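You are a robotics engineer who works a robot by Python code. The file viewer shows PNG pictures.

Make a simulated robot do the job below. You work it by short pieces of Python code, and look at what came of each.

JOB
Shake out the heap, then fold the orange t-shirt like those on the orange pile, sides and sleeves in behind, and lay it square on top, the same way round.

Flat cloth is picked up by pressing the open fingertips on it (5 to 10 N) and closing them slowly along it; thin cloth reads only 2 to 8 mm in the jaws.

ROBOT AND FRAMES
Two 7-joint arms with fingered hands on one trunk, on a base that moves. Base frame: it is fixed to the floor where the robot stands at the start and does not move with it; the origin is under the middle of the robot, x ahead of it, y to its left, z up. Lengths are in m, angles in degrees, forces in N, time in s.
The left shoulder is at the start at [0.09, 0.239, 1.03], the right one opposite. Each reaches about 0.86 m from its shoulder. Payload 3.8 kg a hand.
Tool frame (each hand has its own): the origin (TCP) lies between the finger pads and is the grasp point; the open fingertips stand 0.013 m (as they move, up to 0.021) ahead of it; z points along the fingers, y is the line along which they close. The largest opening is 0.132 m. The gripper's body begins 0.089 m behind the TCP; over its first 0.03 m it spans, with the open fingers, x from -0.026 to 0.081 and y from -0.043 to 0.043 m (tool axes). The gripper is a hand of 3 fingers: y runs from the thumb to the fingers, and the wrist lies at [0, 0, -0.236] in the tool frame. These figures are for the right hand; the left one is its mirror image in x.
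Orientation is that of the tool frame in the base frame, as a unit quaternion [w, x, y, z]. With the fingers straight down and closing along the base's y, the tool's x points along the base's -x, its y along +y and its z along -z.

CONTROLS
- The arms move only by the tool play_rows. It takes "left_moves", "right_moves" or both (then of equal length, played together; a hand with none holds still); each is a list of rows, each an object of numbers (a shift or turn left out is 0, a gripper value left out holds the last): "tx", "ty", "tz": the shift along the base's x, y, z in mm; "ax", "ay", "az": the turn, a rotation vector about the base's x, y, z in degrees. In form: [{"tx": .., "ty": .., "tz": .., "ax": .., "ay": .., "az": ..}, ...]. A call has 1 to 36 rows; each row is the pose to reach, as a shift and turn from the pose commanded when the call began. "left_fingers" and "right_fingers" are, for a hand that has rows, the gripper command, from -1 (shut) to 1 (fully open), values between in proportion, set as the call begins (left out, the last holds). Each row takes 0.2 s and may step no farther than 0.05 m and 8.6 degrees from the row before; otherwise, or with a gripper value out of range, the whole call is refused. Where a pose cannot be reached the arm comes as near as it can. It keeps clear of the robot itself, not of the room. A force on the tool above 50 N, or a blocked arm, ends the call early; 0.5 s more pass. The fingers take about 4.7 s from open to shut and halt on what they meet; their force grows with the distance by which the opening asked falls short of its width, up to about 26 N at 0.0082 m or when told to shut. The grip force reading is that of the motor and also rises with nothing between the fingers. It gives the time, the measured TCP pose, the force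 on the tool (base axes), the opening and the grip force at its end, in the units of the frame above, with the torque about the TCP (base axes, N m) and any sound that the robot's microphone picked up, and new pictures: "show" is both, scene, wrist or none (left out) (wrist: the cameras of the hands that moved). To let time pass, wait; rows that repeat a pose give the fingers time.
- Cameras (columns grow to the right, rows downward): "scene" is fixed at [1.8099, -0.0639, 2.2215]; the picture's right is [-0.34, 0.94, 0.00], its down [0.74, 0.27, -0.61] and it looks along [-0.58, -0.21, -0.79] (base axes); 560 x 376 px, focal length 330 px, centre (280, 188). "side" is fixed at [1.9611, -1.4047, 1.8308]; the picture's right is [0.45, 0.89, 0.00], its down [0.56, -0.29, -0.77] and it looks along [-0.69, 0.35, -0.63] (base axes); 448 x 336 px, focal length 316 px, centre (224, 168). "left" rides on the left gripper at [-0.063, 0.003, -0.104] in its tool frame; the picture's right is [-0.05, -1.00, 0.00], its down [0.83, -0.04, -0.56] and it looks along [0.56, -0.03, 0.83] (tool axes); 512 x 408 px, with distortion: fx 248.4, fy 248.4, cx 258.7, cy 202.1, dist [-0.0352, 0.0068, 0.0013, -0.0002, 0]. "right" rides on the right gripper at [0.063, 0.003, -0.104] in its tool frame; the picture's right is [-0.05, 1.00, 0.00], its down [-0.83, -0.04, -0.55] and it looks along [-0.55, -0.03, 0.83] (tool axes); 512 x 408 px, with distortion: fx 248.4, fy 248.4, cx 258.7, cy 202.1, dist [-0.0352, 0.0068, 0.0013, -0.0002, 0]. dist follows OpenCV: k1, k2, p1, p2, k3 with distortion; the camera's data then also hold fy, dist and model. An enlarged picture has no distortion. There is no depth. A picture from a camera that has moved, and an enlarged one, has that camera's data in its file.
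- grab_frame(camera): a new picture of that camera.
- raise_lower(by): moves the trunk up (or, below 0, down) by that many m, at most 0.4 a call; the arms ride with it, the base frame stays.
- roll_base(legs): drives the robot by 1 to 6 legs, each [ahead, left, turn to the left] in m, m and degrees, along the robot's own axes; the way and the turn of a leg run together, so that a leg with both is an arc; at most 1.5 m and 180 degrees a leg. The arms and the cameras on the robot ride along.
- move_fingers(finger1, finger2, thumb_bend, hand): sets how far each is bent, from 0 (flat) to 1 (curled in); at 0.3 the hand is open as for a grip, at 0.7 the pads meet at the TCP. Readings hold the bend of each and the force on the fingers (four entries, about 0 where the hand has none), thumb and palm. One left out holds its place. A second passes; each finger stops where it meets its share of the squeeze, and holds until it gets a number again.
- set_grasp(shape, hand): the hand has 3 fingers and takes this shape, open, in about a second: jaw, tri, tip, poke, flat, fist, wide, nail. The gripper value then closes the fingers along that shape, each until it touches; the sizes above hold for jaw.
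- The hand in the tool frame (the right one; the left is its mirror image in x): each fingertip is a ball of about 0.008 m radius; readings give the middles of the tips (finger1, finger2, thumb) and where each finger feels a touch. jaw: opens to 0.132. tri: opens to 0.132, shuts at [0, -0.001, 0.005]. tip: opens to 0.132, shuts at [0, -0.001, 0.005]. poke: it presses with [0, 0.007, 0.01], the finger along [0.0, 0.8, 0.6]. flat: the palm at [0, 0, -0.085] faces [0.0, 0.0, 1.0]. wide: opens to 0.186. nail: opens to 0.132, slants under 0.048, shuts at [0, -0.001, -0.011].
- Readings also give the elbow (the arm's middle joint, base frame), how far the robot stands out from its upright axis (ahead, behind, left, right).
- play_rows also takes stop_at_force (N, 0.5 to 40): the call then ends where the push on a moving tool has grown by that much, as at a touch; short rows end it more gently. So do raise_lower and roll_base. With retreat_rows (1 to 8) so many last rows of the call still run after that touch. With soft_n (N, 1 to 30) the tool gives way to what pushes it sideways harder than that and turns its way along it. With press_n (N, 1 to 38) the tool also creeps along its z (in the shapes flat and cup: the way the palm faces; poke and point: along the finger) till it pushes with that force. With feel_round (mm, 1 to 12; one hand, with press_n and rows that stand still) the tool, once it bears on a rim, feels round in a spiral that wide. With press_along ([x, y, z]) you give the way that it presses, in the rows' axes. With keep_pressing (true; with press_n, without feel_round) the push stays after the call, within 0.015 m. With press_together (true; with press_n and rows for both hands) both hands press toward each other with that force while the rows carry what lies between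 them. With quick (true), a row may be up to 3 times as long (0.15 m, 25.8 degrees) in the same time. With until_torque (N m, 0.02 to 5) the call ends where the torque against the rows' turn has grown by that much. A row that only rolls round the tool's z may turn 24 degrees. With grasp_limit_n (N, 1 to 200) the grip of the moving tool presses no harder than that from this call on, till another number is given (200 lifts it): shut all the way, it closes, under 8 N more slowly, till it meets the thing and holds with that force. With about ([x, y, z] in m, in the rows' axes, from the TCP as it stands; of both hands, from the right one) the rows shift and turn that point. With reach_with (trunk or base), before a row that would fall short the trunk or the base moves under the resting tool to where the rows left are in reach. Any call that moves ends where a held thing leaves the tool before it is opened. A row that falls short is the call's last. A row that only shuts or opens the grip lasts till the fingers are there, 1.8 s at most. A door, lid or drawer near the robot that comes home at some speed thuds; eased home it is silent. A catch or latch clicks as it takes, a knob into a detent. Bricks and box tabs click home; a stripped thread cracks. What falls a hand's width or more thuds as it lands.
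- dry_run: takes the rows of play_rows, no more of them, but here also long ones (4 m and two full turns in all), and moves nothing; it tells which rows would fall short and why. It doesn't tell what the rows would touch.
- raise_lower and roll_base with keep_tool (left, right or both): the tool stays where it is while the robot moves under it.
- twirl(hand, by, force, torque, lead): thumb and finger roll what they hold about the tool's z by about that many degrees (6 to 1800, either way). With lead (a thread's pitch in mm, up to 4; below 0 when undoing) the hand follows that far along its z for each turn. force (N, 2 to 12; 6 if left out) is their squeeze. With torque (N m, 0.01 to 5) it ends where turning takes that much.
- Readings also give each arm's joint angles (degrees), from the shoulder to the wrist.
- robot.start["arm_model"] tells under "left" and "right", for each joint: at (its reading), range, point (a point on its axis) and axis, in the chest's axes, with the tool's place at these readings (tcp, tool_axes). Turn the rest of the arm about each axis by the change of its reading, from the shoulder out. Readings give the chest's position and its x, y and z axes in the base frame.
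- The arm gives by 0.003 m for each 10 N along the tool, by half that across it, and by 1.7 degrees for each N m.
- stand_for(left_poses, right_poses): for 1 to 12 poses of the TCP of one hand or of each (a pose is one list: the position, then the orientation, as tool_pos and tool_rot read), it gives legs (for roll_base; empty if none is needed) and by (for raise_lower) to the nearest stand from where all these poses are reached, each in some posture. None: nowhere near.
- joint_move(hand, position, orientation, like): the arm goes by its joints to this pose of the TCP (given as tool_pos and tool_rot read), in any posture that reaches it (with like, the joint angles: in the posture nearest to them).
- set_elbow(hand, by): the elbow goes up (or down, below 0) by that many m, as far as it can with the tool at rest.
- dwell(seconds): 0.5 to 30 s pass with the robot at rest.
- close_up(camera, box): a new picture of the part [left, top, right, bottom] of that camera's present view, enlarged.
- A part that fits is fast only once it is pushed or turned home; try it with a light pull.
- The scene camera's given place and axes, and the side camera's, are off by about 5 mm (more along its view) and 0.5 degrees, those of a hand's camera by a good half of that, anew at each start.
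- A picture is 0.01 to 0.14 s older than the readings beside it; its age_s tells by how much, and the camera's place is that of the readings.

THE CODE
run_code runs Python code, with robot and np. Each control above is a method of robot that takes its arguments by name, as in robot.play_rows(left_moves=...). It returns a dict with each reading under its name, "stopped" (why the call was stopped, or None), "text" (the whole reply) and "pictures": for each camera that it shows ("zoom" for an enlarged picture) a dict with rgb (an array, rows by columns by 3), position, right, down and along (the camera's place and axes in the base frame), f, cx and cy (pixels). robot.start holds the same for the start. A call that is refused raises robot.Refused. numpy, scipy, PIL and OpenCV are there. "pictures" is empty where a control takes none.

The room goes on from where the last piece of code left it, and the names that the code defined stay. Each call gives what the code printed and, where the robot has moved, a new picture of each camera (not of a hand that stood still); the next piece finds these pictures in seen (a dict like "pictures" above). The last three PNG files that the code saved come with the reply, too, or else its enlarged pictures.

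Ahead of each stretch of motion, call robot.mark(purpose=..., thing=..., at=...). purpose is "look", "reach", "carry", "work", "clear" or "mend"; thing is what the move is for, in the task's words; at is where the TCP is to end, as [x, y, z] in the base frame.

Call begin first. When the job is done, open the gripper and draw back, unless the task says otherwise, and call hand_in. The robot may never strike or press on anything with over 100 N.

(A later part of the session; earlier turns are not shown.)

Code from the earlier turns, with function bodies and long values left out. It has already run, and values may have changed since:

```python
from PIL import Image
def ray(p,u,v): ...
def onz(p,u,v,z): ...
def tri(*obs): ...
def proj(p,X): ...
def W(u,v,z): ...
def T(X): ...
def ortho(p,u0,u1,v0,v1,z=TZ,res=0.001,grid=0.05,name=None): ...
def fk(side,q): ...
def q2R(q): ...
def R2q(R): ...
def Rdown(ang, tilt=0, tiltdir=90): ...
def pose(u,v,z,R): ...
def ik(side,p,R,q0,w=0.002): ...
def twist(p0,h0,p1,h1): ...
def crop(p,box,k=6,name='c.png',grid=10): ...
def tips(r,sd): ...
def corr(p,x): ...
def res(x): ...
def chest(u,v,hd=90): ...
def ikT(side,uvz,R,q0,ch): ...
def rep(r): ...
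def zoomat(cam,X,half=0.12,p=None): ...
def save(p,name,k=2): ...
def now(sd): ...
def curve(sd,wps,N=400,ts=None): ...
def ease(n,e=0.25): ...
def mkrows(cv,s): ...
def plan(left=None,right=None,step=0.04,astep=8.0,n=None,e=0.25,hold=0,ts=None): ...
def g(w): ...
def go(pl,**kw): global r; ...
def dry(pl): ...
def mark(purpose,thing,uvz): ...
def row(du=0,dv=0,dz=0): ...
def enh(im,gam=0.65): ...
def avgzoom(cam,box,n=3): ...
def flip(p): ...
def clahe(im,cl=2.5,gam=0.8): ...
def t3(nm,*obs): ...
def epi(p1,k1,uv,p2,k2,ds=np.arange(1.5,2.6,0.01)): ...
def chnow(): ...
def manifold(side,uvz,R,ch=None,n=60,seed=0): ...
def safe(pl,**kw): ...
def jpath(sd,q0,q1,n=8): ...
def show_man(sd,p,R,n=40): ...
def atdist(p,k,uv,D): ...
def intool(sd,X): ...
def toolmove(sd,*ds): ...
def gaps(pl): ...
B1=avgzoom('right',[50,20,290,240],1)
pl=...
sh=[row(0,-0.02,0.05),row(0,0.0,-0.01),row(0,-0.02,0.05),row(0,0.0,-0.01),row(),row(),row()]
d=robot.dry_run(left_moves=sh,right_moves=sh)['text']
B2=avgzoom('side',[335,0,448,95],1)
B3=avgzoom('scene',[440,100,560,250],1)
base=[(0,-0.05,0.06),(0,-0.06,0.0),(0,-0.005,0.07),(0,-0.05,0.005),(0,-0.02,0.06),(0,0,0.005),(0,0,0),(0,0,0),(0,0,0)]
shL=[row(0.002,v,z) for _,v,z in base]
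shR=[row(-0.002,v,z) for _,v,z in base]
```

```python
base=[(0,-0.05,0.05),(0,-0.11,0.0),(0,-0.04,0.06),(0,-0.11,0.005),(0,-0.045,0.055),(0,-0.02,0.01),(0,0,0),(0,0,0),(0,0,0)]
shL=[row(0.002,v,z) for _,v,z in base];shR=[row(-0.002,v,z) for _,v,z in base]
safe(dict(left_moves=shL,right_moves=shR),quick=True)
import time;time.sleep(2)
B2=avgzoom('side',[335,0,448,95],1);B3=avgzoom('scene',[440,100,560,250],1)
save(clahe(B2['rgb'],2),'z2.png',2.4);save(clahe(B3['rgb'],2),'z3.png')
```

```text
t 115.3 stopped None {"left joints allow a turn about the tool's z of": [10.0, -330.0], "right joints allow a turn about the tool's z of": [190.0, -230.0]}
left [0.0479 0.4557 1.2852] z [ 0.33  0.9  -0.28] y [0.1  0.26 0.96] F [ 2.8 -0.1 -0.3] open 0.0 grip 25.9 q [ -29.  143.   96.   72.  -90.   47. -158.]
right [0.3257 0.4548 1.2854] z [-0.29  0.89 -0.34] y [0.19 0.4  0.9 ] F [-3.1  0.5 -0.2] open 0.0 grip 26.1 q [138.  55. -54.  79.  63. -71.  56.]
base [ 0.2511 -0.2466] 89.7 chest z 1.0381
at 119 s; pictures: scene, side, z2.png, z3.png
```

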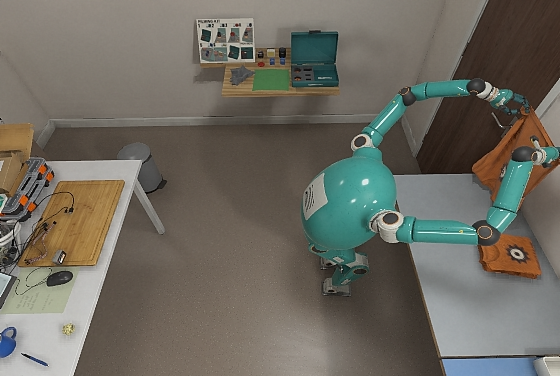

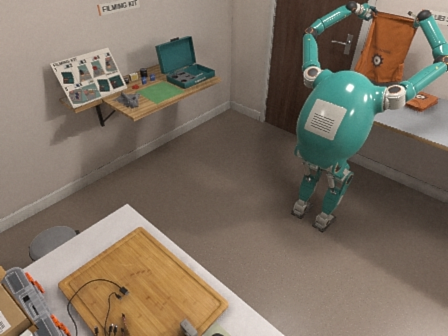

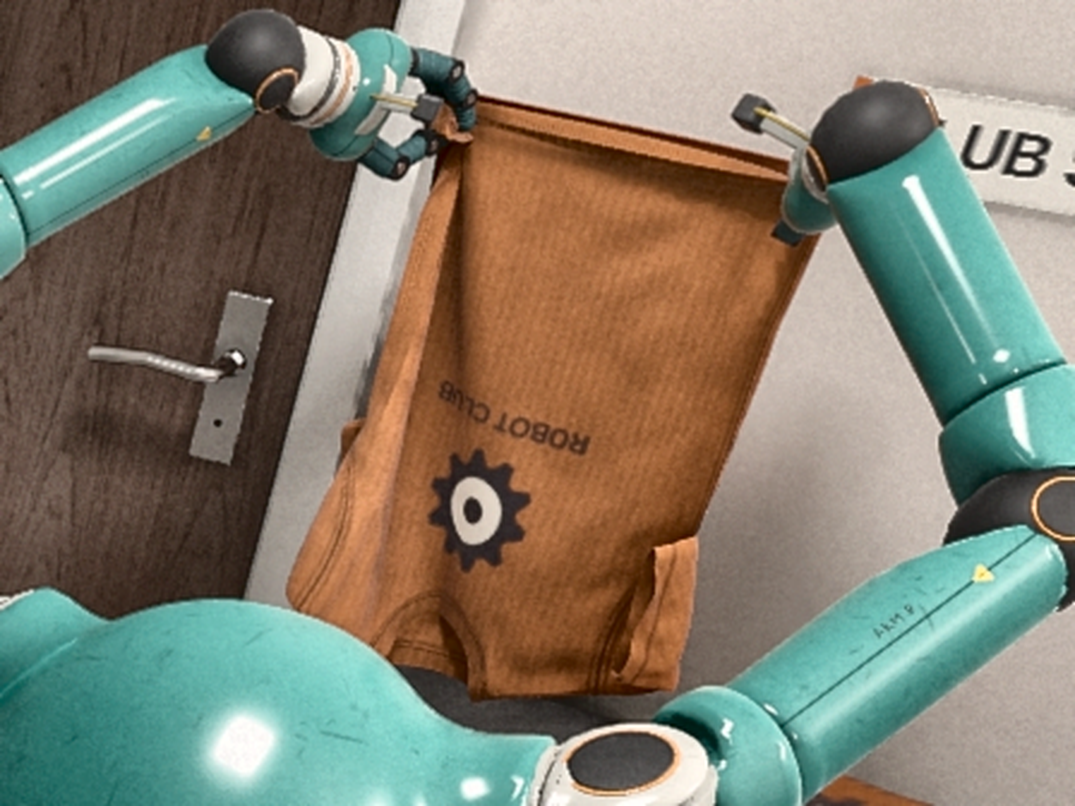

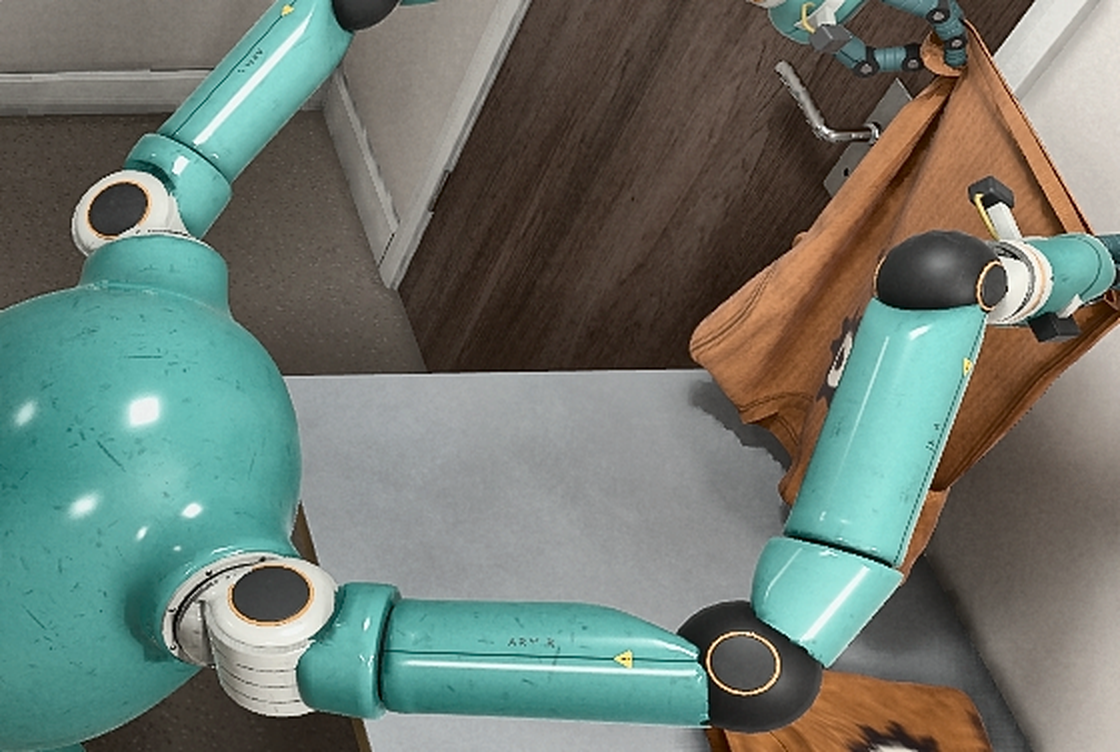

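```python
WL=[((0.048,0.442,1.245),Rdown(70,72,66)),((0.047,0.33,1.14),Rdown(62,48,40)),((0.046,0.20,1.015),Rdown(45,22,5)),((0.045,0.08,0.895),Rdown(20,15,-65)),((0.044,0.0,0.824),Rdown(0,25,-90))]
WR=[((0.327,0.442,1.245),Rdown(90,68,108)),((0.328,0.33,1.14),Rdown(90,48,112)),((0.331,0.20,1.015),Rdown(90,25,120)),((0.334,0.08,0.895),Rdown(90,10,170)),((0.336,0.0,0.824),Rdown(90,18,-115))]
pl=plan(left=WL,right=WR,ts=[0,0.45,1.6,2.9,4.1,5],step=0.035)
print(gaps(pl));dry(pl)
for p,R in WL[2:]: print(p);show_man('left',p,R,n=25)
```

```text
[0.278 0.278 0.279 0.279 0.279 0.28  0.28  0.28  0.281 0.281 0.282 0.283
 0.284 0.284 0.285 0.286 0.287 0.288 0.288 0.289 0.29  0.291 0.291 0.292
 0.292 0.292]
rows 26 left hand would fall short: row 16, 17, 18, 19, 20, 21, 22, 23, 24, 25, 26 (row 16: joint 1, 7 at its end (1 is at the shoulder); short by 0.021 m and 4.0 degrees; another posture of the arm reaches the last pose; with reach_with the robot looks for a place from which the rows are in reach)
left fingertips at the last pose, as now bent (base frame): [[0.534, 0.101, 0.824], [0.526, 0.121, 0.814], [0.52, 0.108, 0.821]]
right fingertips at the last pose, as now bent (base frame): [[0.788, 0.216, 0.818], [0.811, 0.222, 0.815], [0.803, 0.21, 0.821]]
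(0.046, 0.2, 1.015)
[  90.   69.  -11.  110.  -70.  114. -157.] [-0.21  0.07  1.02]
[  90.   69.  -11.  110.  110. -114.   23.] [-0.21  0.07  1.02]
[  94.   78.  -21.  110.  115. -105.   19.] [-0.24  0.05  1.06]
[  96.   80.  -25.  110.  -64.  102. -162.] [-0.24  0.04  1.07]
[ -65.  130.  126.  103.  -61.   92. -171.] [-0.24 -0.    1.12]
[-30. 127.  84. 103. 131. -82.   2.] [-0.24 -0.03  1.17]
[159. -10. 107. 112.  73. 114.  70.] [0.22 0.06 1.2 ]
[ -3. 131.  51. 103. 140. -75.  -5.] [-0.22 -0.05  1.21]
[ 162.   -9.  111.  112. -109. -110. -109.] [0.22 0.05 1.21]
[  5. 133.  40. 104. -35.  73. 171.] [-0.21 -0.05  1.23]
[ 169.   -6.  120.  112. -112. -103. -106.] [0.21 0.03 1.24]
[ 18. 143.  20. 105. -22.  67. 160.] [-0.18 -0.07  1.27]
(0.045, 0.08, 0.895)
[  78.   69.  -18.  132.  -64.  114. -165.] [-0.23  0.05  0.98]
[  78.   69.  -18.  132.  116. -114.   15.] [-0.23  0.05  0.98]
[  83.   78.  -28.  132.  118. -105.   10.] [-0.24  0.04  1.02]
[  85.   80.  -31.  132.  -62.  103. -171.] [-0.25  0.03  1.03]
[-27. 129.  69. 126. 128. -79. -10.] [-0.23 -0.02  1.17]
[-24. 129.  66. 126. -51.  78. 170.] [-0.23 -0.02  1.18]
[ 169.  -22.  133.  133. -118.  -87. -135.] [ 0.28 -0.01  1.19]
[169. -22. 133. 133.  62.  87.  45.] [ 0.28 -0.01  1.19]
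[ 169.  -22.  133.  133. -119.  -87. -135.] [ 0.27 -0.01  1.19]
[ 160.   89. -122.  133.  -54.   74.  171.] [-0.23 -0.01  1.2 ]
[ -9. 132.  48. 126. 133. -73. -15.] [-0.22 -0.03  1.21]
[ 169.   86. -133.  133.  -52.   70.  168.] [-0.22 -0.01  1.22]
[ -4. 135.  42. 126. -44.  71. 163.] [-0.21 -0.03  1.22]
[ 10. 145.  23. 127. -33.  62. 151.] [-0.16 -0.05  1.27]
(0.044, 0.0, 0.824)
[  67.   64.  -25.  141.  113. -114.    3.] [-0.22  0.03  0.92]
[  72.   71.  -32.  142.  114. -107.    0.] [-0.24  0.03  0.96]
[-35. 134.  63. 135. -55.  73. 157.] [-0.21  0.01  1.16]
[-23. 138.  50. 135. 129. -67. -27.] [-0.2   0.01  1.19]
[-20. 139.  46. 136. -49.  65. 151.] [-0.19  0.01  1.2 ]
[ -9. 146.  33. 136. -43.  59. 144.] [-0.16  0.    1.23]
[ 165.   72. -146.  142.  -53.   55.  151.] [-0.17  0.03  1.24]
at 123 s; pictures: scene, side
```

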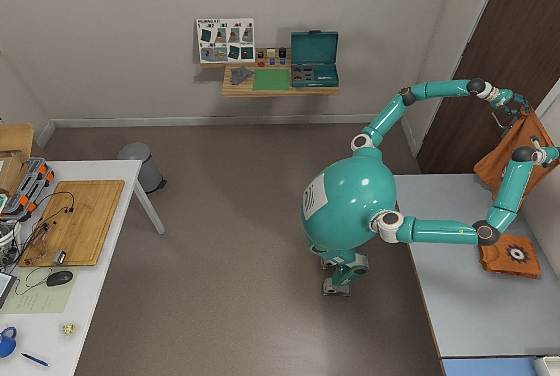

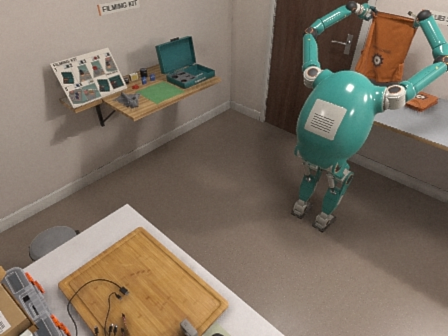

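```python
WL=[((0.048,0.462,1.248),Rdown(72,72,68)),((0.047,0.35,1.14),Rdown(66,50,42)),((0.046,0.225,1.025),Rdown(60,26,5)),((0.045,0.135,0.955),Rdown(55,20,-35))]
WR=[((0.326,0.462,1.248),Rdown(90,69,108)),((0.328,0.35,1.14),Rdown(90,52,112)),((0.331,0.225,1.025),Rdown(90,32,118)),((0.334,0.135,0.955),Rdown(90,18,130))]
pl=plan(left=WL,right=WR,ts=[0,0.4,1.6,2.9,3.8],step=0.038)
mark('carry','orange t-shirt: lay it flat, face down',(0.336,0.0,0.824))
safe(pl)
B3=avgzoom('scene',[395,130,535,250],1);save(clahe(B3['rgb'],1.5),'z3.png')
```

```text
t 126.6 stopped None {"left joints allow a turn about the tool's z of": [10.0, -340.0], "right joints allow a turn about the tool's z of": [70.0, -270.0]}
left [0.045  0.1354 0.9556] z [ 0.28 -0.19 -0.94] y [0.57 0.82 0.01] F [ 3.4 -0.   0.1] open 0.0 grip 26.0 q [ -43.  126.   91.  112.  -49.   87. -162.]
right [0.3346 0.1351 0.955 ] z [-0.2   0.24 -0.95] y [0.03 0.97 0.24] F [-3.9  0.2 -0.4] open 0.0 grip 26.7 q [120.  68. -54. 136. 101. -90.  98.]
base [ 0.2511 -0.2466] 89.7 chest z 1.038
at 127 s; pictures: scene, right, left, side, z3.png
```

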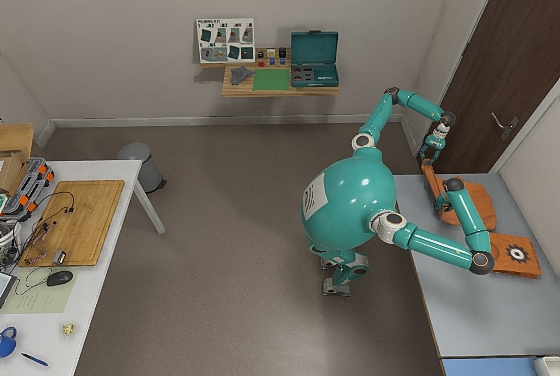

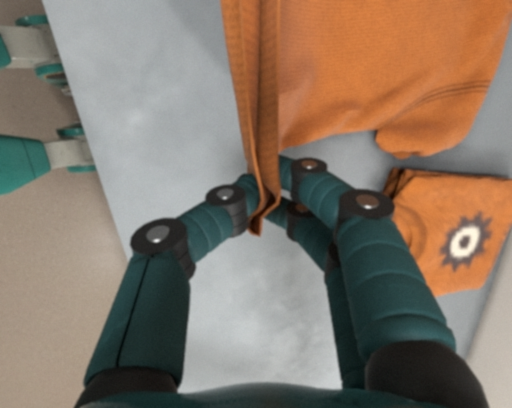

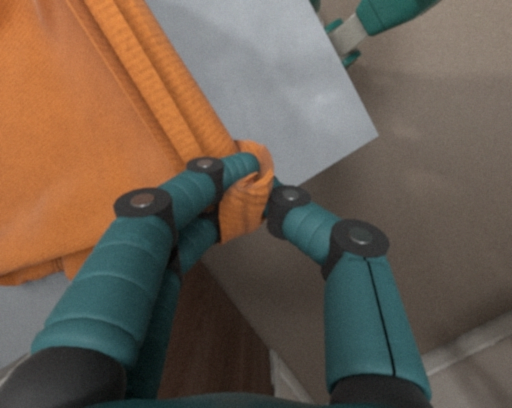

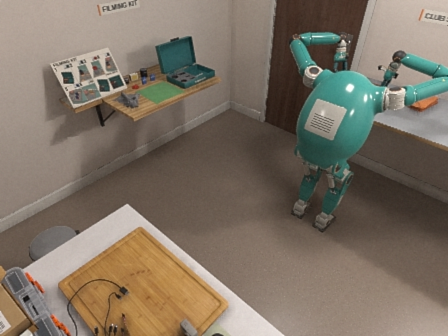

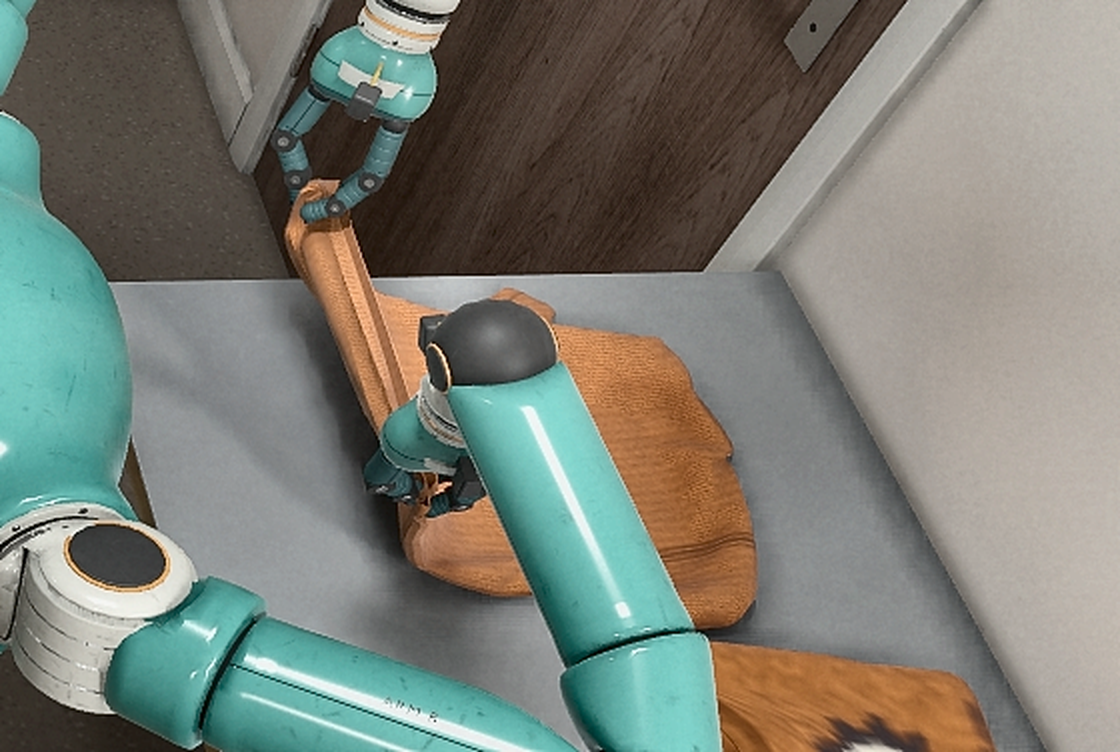

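```python
B3=avgzoom('scene',[440,165,510,240],1);save(clahe(B3['rgb'],1.5),'z3.png')
Lw=robot.grab_frame(camera='left')['pictures']['left'];Rw=robot.grab_frame(camera='right')['pictures']['right']
i1=ortho(B3,-0.05,0.5,0.0,0.6,z=0.803,res=0.001);i2=ortho(Rw,-0.05,0.5,0.0,0.6,z=0.803,res=0.001);i3=ortho(Lw,-0.05,0.5,0.0,0.6,z=0.803,res=0.001)
Image.fromarray(np.hstack([i1,i2,i3])).save('o1.png')
```

```text
at 127 s; pictures: z3.png, o1.png
```

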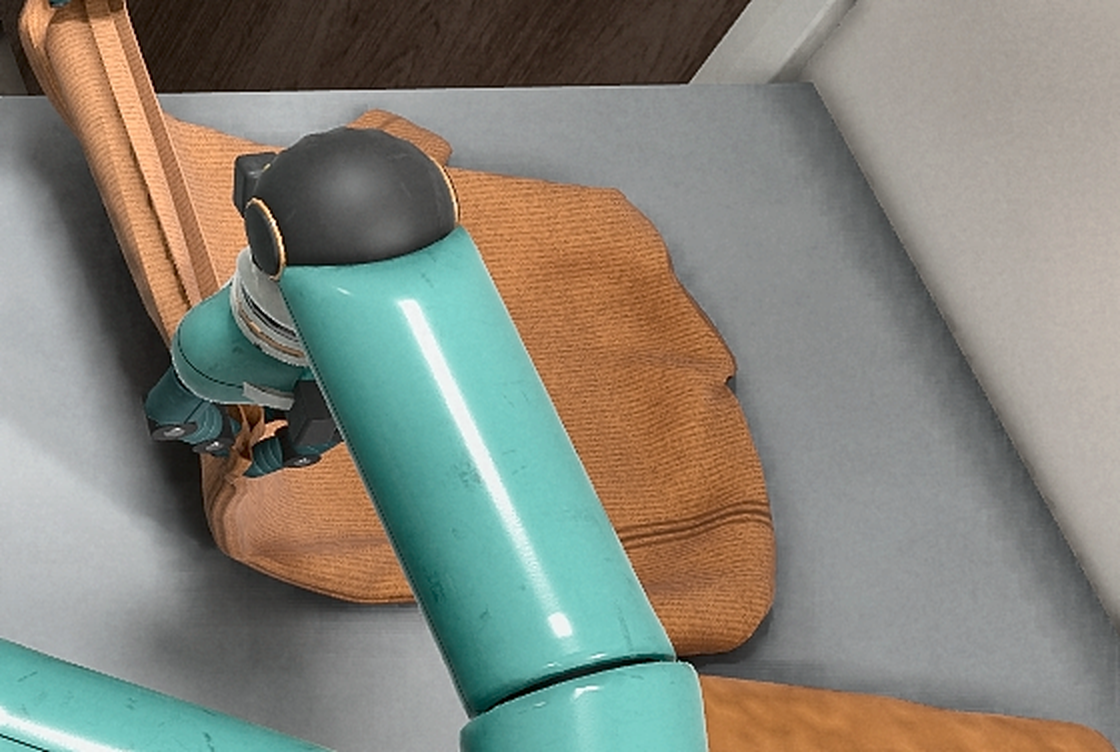

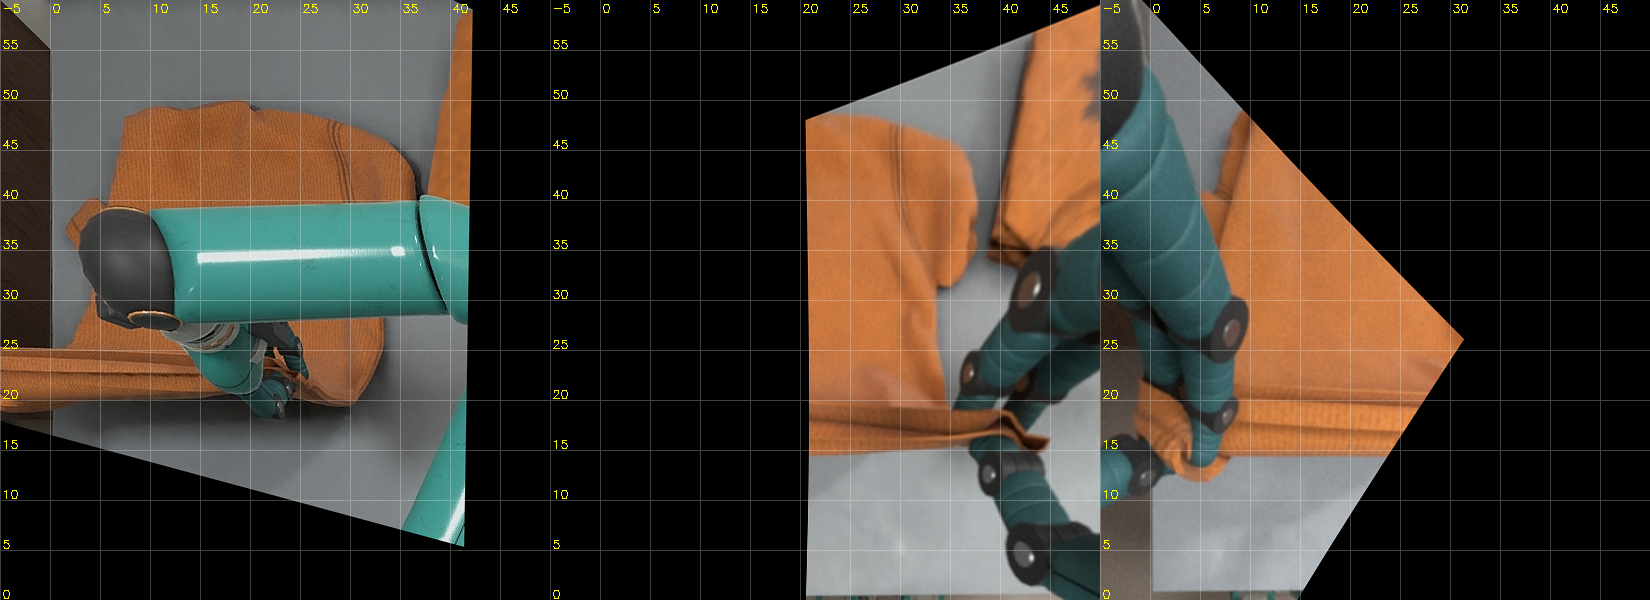

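```python
B3=avgzoom('scene',[465,176,505,226],2);save(clahe(B3['rgb'],2.5),'z3.png')
B1=avgzoom('right',[350,0,512,170],2);save(clahe(B1['rgb'],2.5),'z1.png')
B4=avgzoom('left',[0,180,130,310],2);save(clahe(B4['rgb'],2.5),'z2.png')
```

```text
at 127 s; pictures: z3.png, z1.png, z2.png
```

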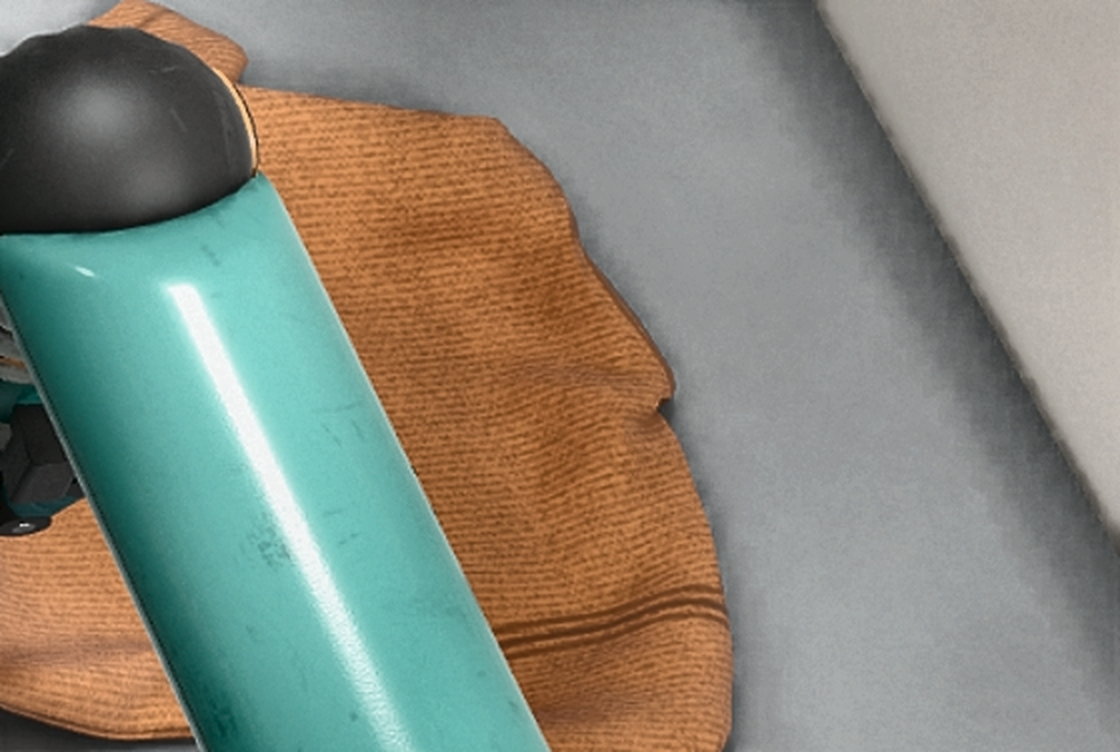

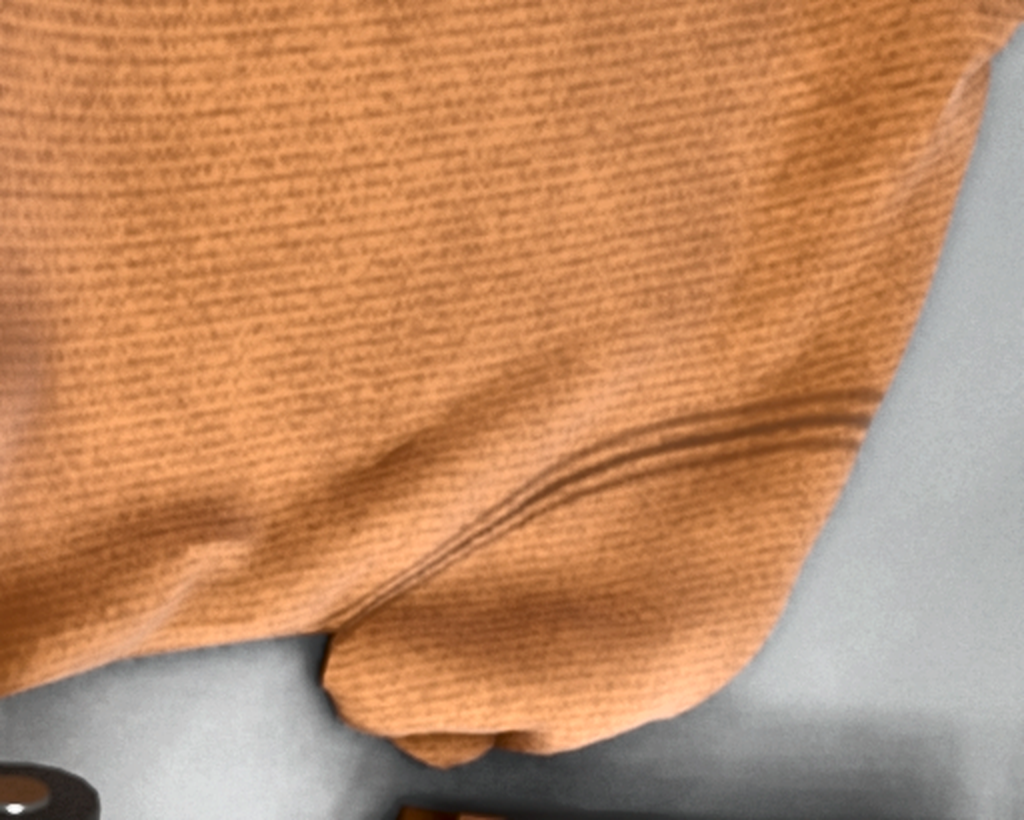

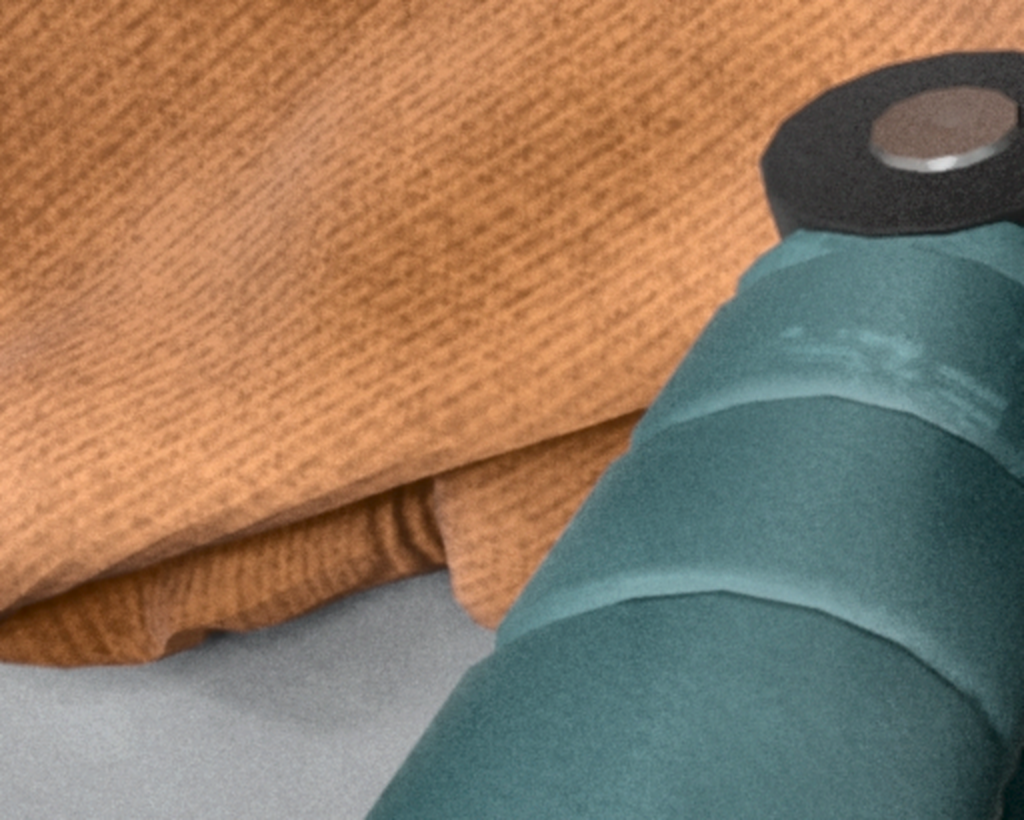

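```python
WL=[((0.047,0.125,1.12),Rdown(55,30,-20)),((0.052,0.095,1.305),Rdown(50,48,-10))]
WR=[((0.334,0.125,1.12),Rdown(90,32,135)),((0.338,0.095,1.305),Rdown(88,50,145))]
pl=plan(left=WL,right=WR,ts=[0,1,2.1],step=0.038,hold=2)
mark('mend','orange t-shirt: lift it to free the tucked shoulders',(0.338,0.095,1.305))
safe(pl)
time.sleep(1.5)
B3=avgzoom('scene',[395,100,515,235],1);save(clahe(B3['rgb'],1.5),'z3.png')
B1=avgzoom('right',[20,0,300,240],1);save(clahe(B1['rgb'],2),'z1.png')
```

```text
t 130.0 stopped None {"left joints allow a turn about the tool's z of": [20.0, -350.0], "right joints allow a turn about the tool's z of": [90.0, -270.0]}
left [0.0515 0.0943 1.3048] z [ 0.73 -0.13 -0.67] y [0.49 0.79 0.36] F [ 2.5 -0.7 -0.3] open 0.0 grip 25.5 q [ -20.  135.  113.   67.  -24.  111. -153.]
right [0.3381 0.0948 1.3054] z [-0.63  0.44 -0.64] y [0.2  0.89 0.41] F [-3.   0.4 -0.8] open 0.0 grip 25.9 q [148.  72. -33. 104. 118. -97.  92.]
base [ 0.2511 -0.2466] 89.7 chest z 1.0376
at 134 s; pictures: scene, right, left, side, z3.png, z1.png
```

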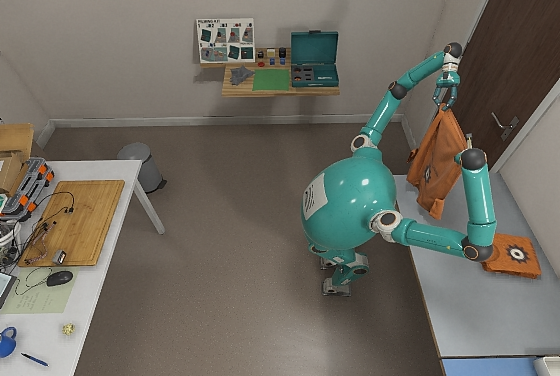

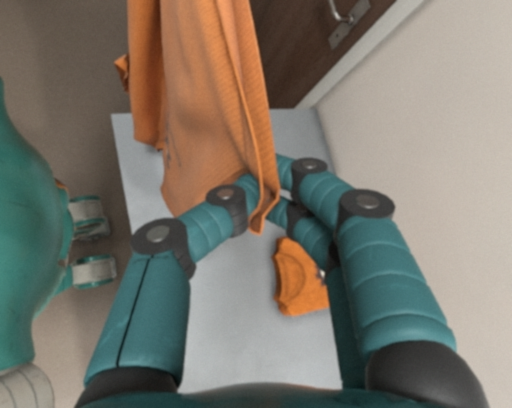

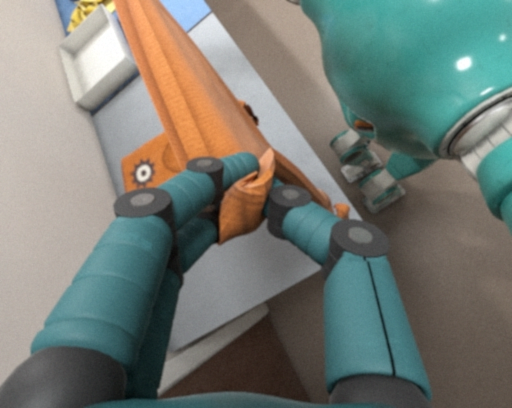

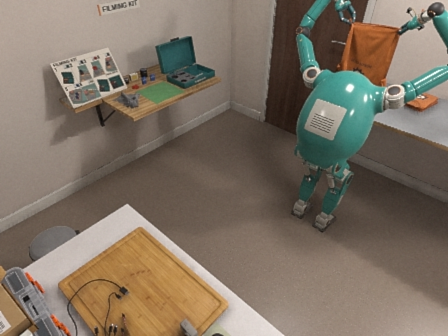

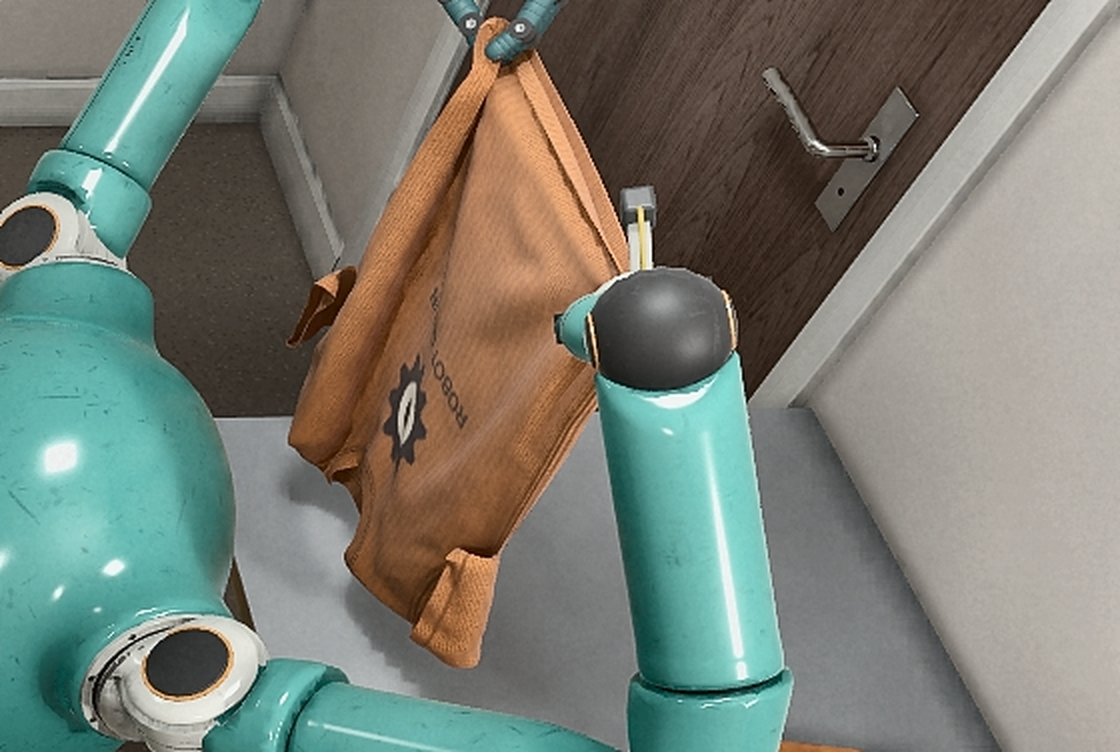

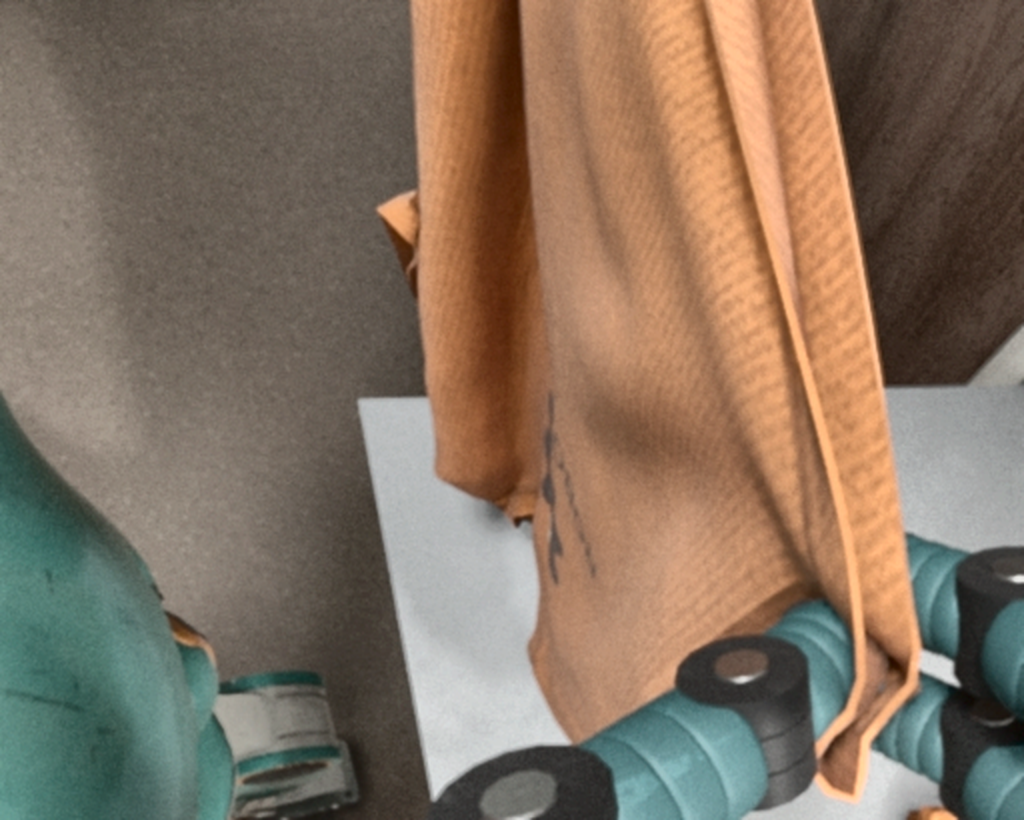

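```python
WL=[((0.005,0.125,1.27),Rdown(58,48,5)),((0.055,0.245,1.15),Rdown(62,42,20)),((0.058,0.37,1.03),Rdown(75,45,55)),((0.058,0.43,0.915),Rdown(85,50,72))]
WR=[((0.291,0.125,1.27),Rdown(88,48,140)),((0.339,0.245,1.15),Rdown(90,42,125)),((0.338,0.37,1.03),Rdown(90,40,112)),((0.335,0.43,0.915),Rdown(90,42,108))]
pl=plan(left=WL,right=WR,ts=[0,0.7,2.3,3.9,5.1],step=0.036)
print(gaps(pl))
mark('mend','orange t-shirt: lay it with the shoulders open toward me',(0.335,0.43,0.915))
safe(pl)
B3=avgzoom('scene',[395,130,535,250],1);save(clahe(B3['rgb'],1.5),'z3.png')
```

```text
[0.287 0.286 0.286 0.286 0.286 0.286 0.286 0.285 0.285 0.284 0.283 0.282
 0.281 0.281 0.28  0.28  0.279 0.279 0.278 0.278 0.277 0.277]
t 139.6 stopped None {"left joints allow a turn about the tool's z of": [60.0, -290.0], "right joints allow a turn about the tool's z of": [190.0, -250.0]}
left [0.0585 0.4298 0.9143] z [ 0.24  0.73 -0.64] y [-0.01  0.66  0.75] F [ 2.8 -0.1  0.3] open 0.0 grip 26.6 q [ -51.  140.   79.   98. -114.   37. -114.]
right [0.3346 0.4307 0.9142] z [-0.21  0.63 -0.75] y [0.07 0.77 0.64] F [-2.9  0.  -0.2] open 0.0 grip 26.1 q [110.  58. -65.  98.  61. -69.  69.]
base [ 0.2511 -0.2466] 89.7 chest z 1.0377
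at 140 s; pictures: scene, right, left, side, z3.png
```

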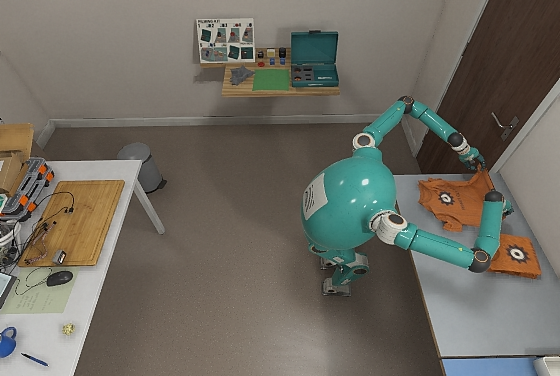

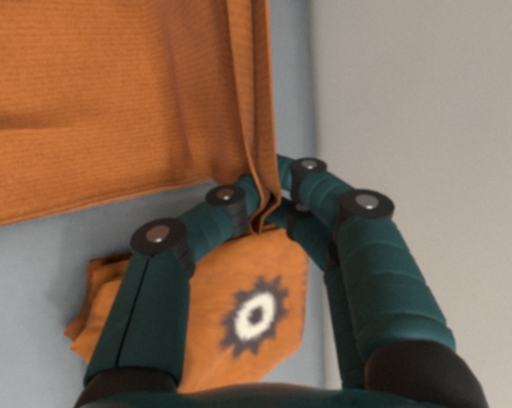

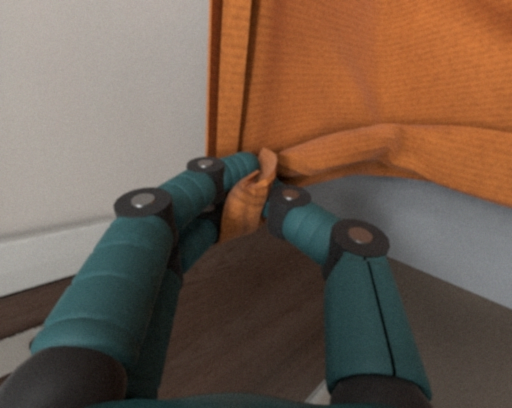

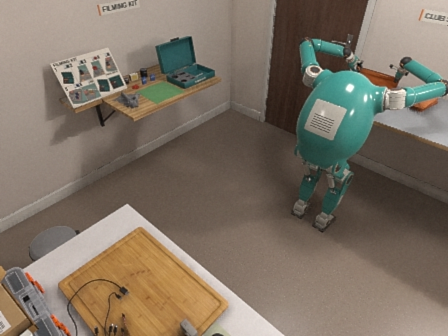

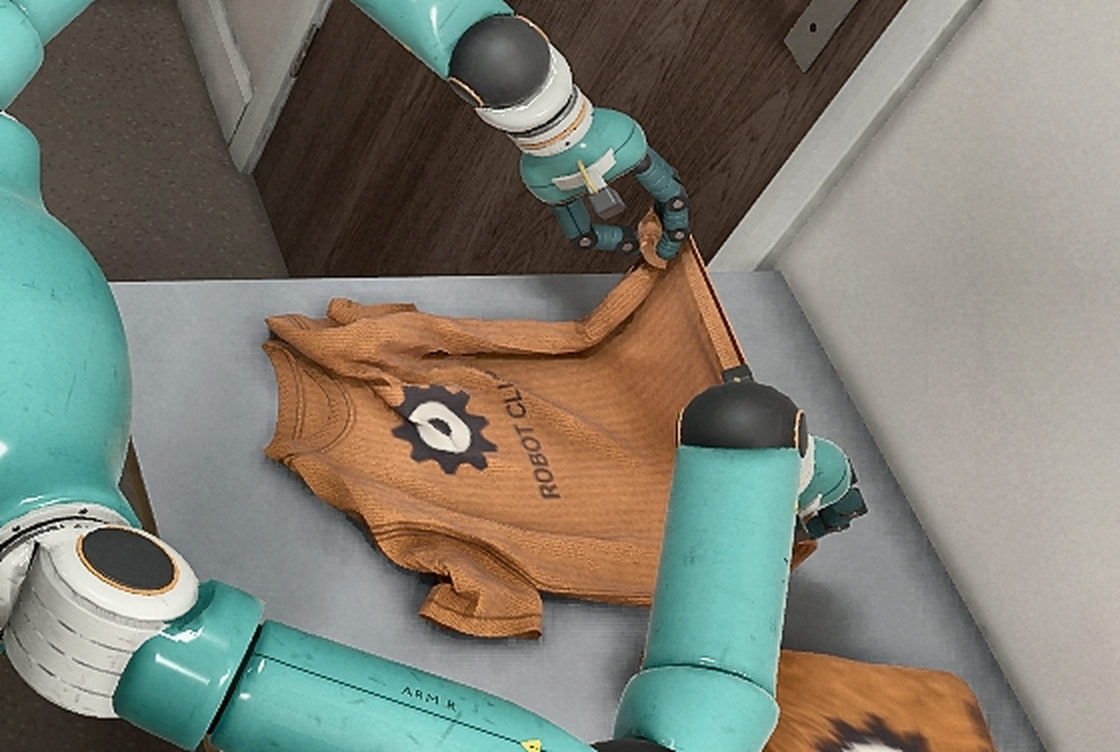

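```python
safe(plan(left=[((0.058,0.455,0.865),Rdown(88,48,76))],right=[((0.333,0.455,0.865),Rdown(90,38,108))],step=0.025))
mark('clear','orange t-shirt: let go of the hem corners',(0.34,0.33,1.0))
go(dict(left_moves=[{}]*2,right_moves=[{}]*2),left_fingers=g(0.06),right_fingers=g(0.06))
B3=avgzoom('scene',[395,130,535,250],1);save(clahe(B3['rgb'],1.5),'z3.png')
```

```text
t 141.0 stopped None {"left joints allow a turn about the tool's z of": [60.0, -280.0], "right joints allow a turn about the tool's z of": [190.0, -240.0]}
left [0.0574 0.4551 0.8655] z [ 0.18  0.72 -0.67] y [-0.05  0.69  0.73] F [ 2.5 -0.2  0. ] open 0.0 grip 26.1 q [ -56.  147.   79.   91. -118.   36. -109.]
right [0.3329 0.4543 0.8656] z [-0.19  0.59 -0.79] y [0.05 0.81 0.59] F [-3.  -0.3  0.5] open 0.0 grip 26.1 q [108.  53. -67.  89.  62. -66.  64.]
base [ 0.251  -0.2466] 89.7 chest z 1.0393
t 142.6 stopped None {"left joints allow a turn about the tool's z of": [60.0, -280.0], "right joints allow a turn about the tool's z of": [190.0, -240.0]}
left [0.0568 0.4548 0.8654] z [ 0.18  0.72 -0.67] y [-0.05  0.69  0.73] F [0.1 0.2 0.2] open 0.0605 grip 0.0 q [ -56.  147.   79.   91. -118.   36. -109.]
right [0.334  0.4545 0.8658] z [-0.19  0.59 -0.79] y [0.06 0.81 0.59] F [-0.4 -0.2  0.4] open 0.0598 grip 0.0 q [108.  53. -66.  89.  62. -66.  64.]
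base [ 0.251  -0.2467] 89.7 chest z 1.0391
at 143 s; pictures: scene, right, left, side, z3.png
```

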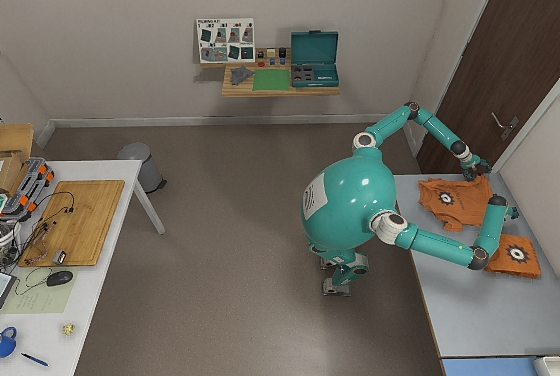

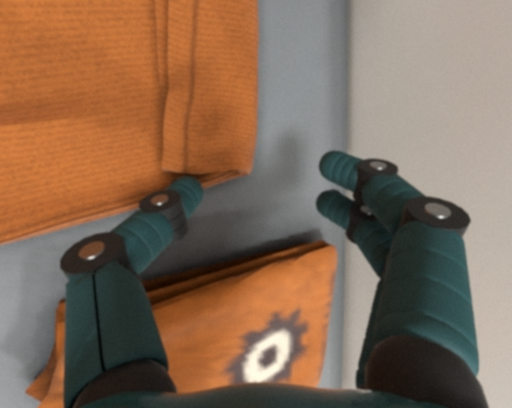

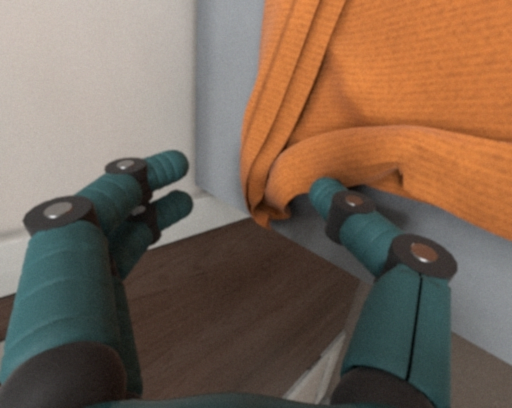

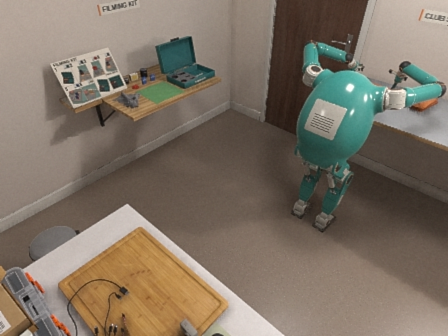

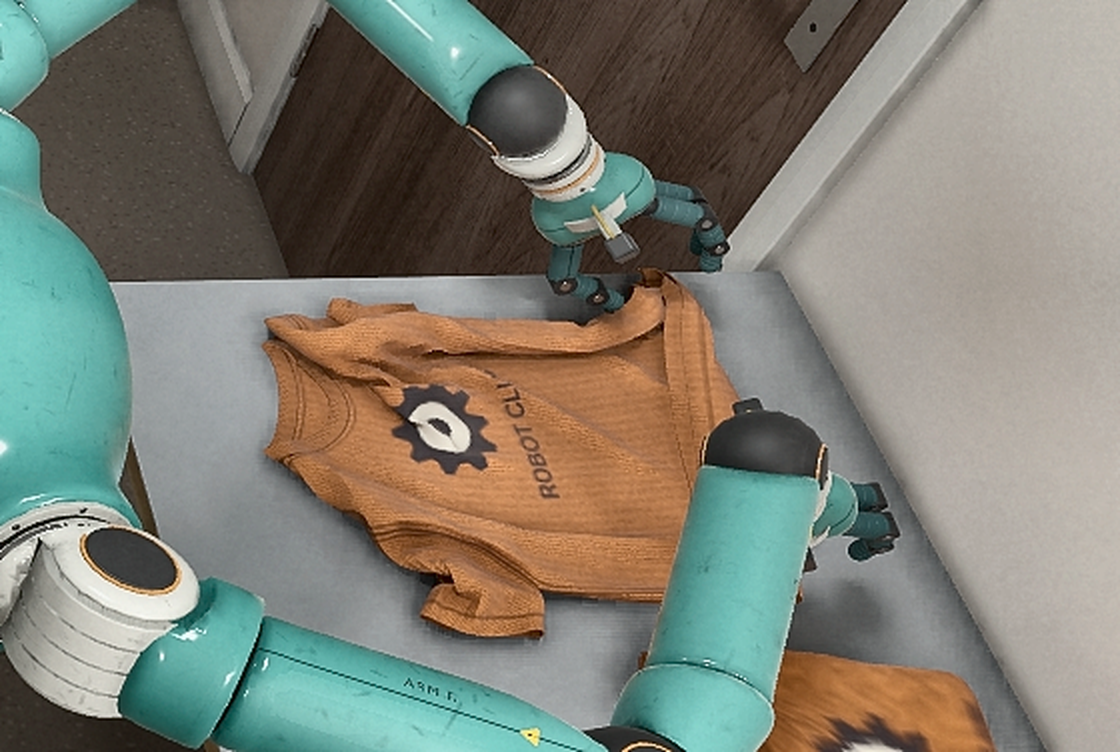

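```python
S1=avgzoom('scene',[412,172,468,210],2);S2=avgzoom('scene',[415,198,470,236],2);S0=avgzoom('scene',[410,170,490,236],2)
save(clahe(S1['rgb'],2),'z1.png');save(clahe(S2['rgb'],2),'z2.png')
Image.fromarray(clahe(ortho(S0,-0.02,0.44,0.05,0.40,z=0.805,res=0.0004,grid=0.02),1.5)).save('o1.png')
```

```text
at 143 s; pictures: z1.png, z2.png, o1.png
```

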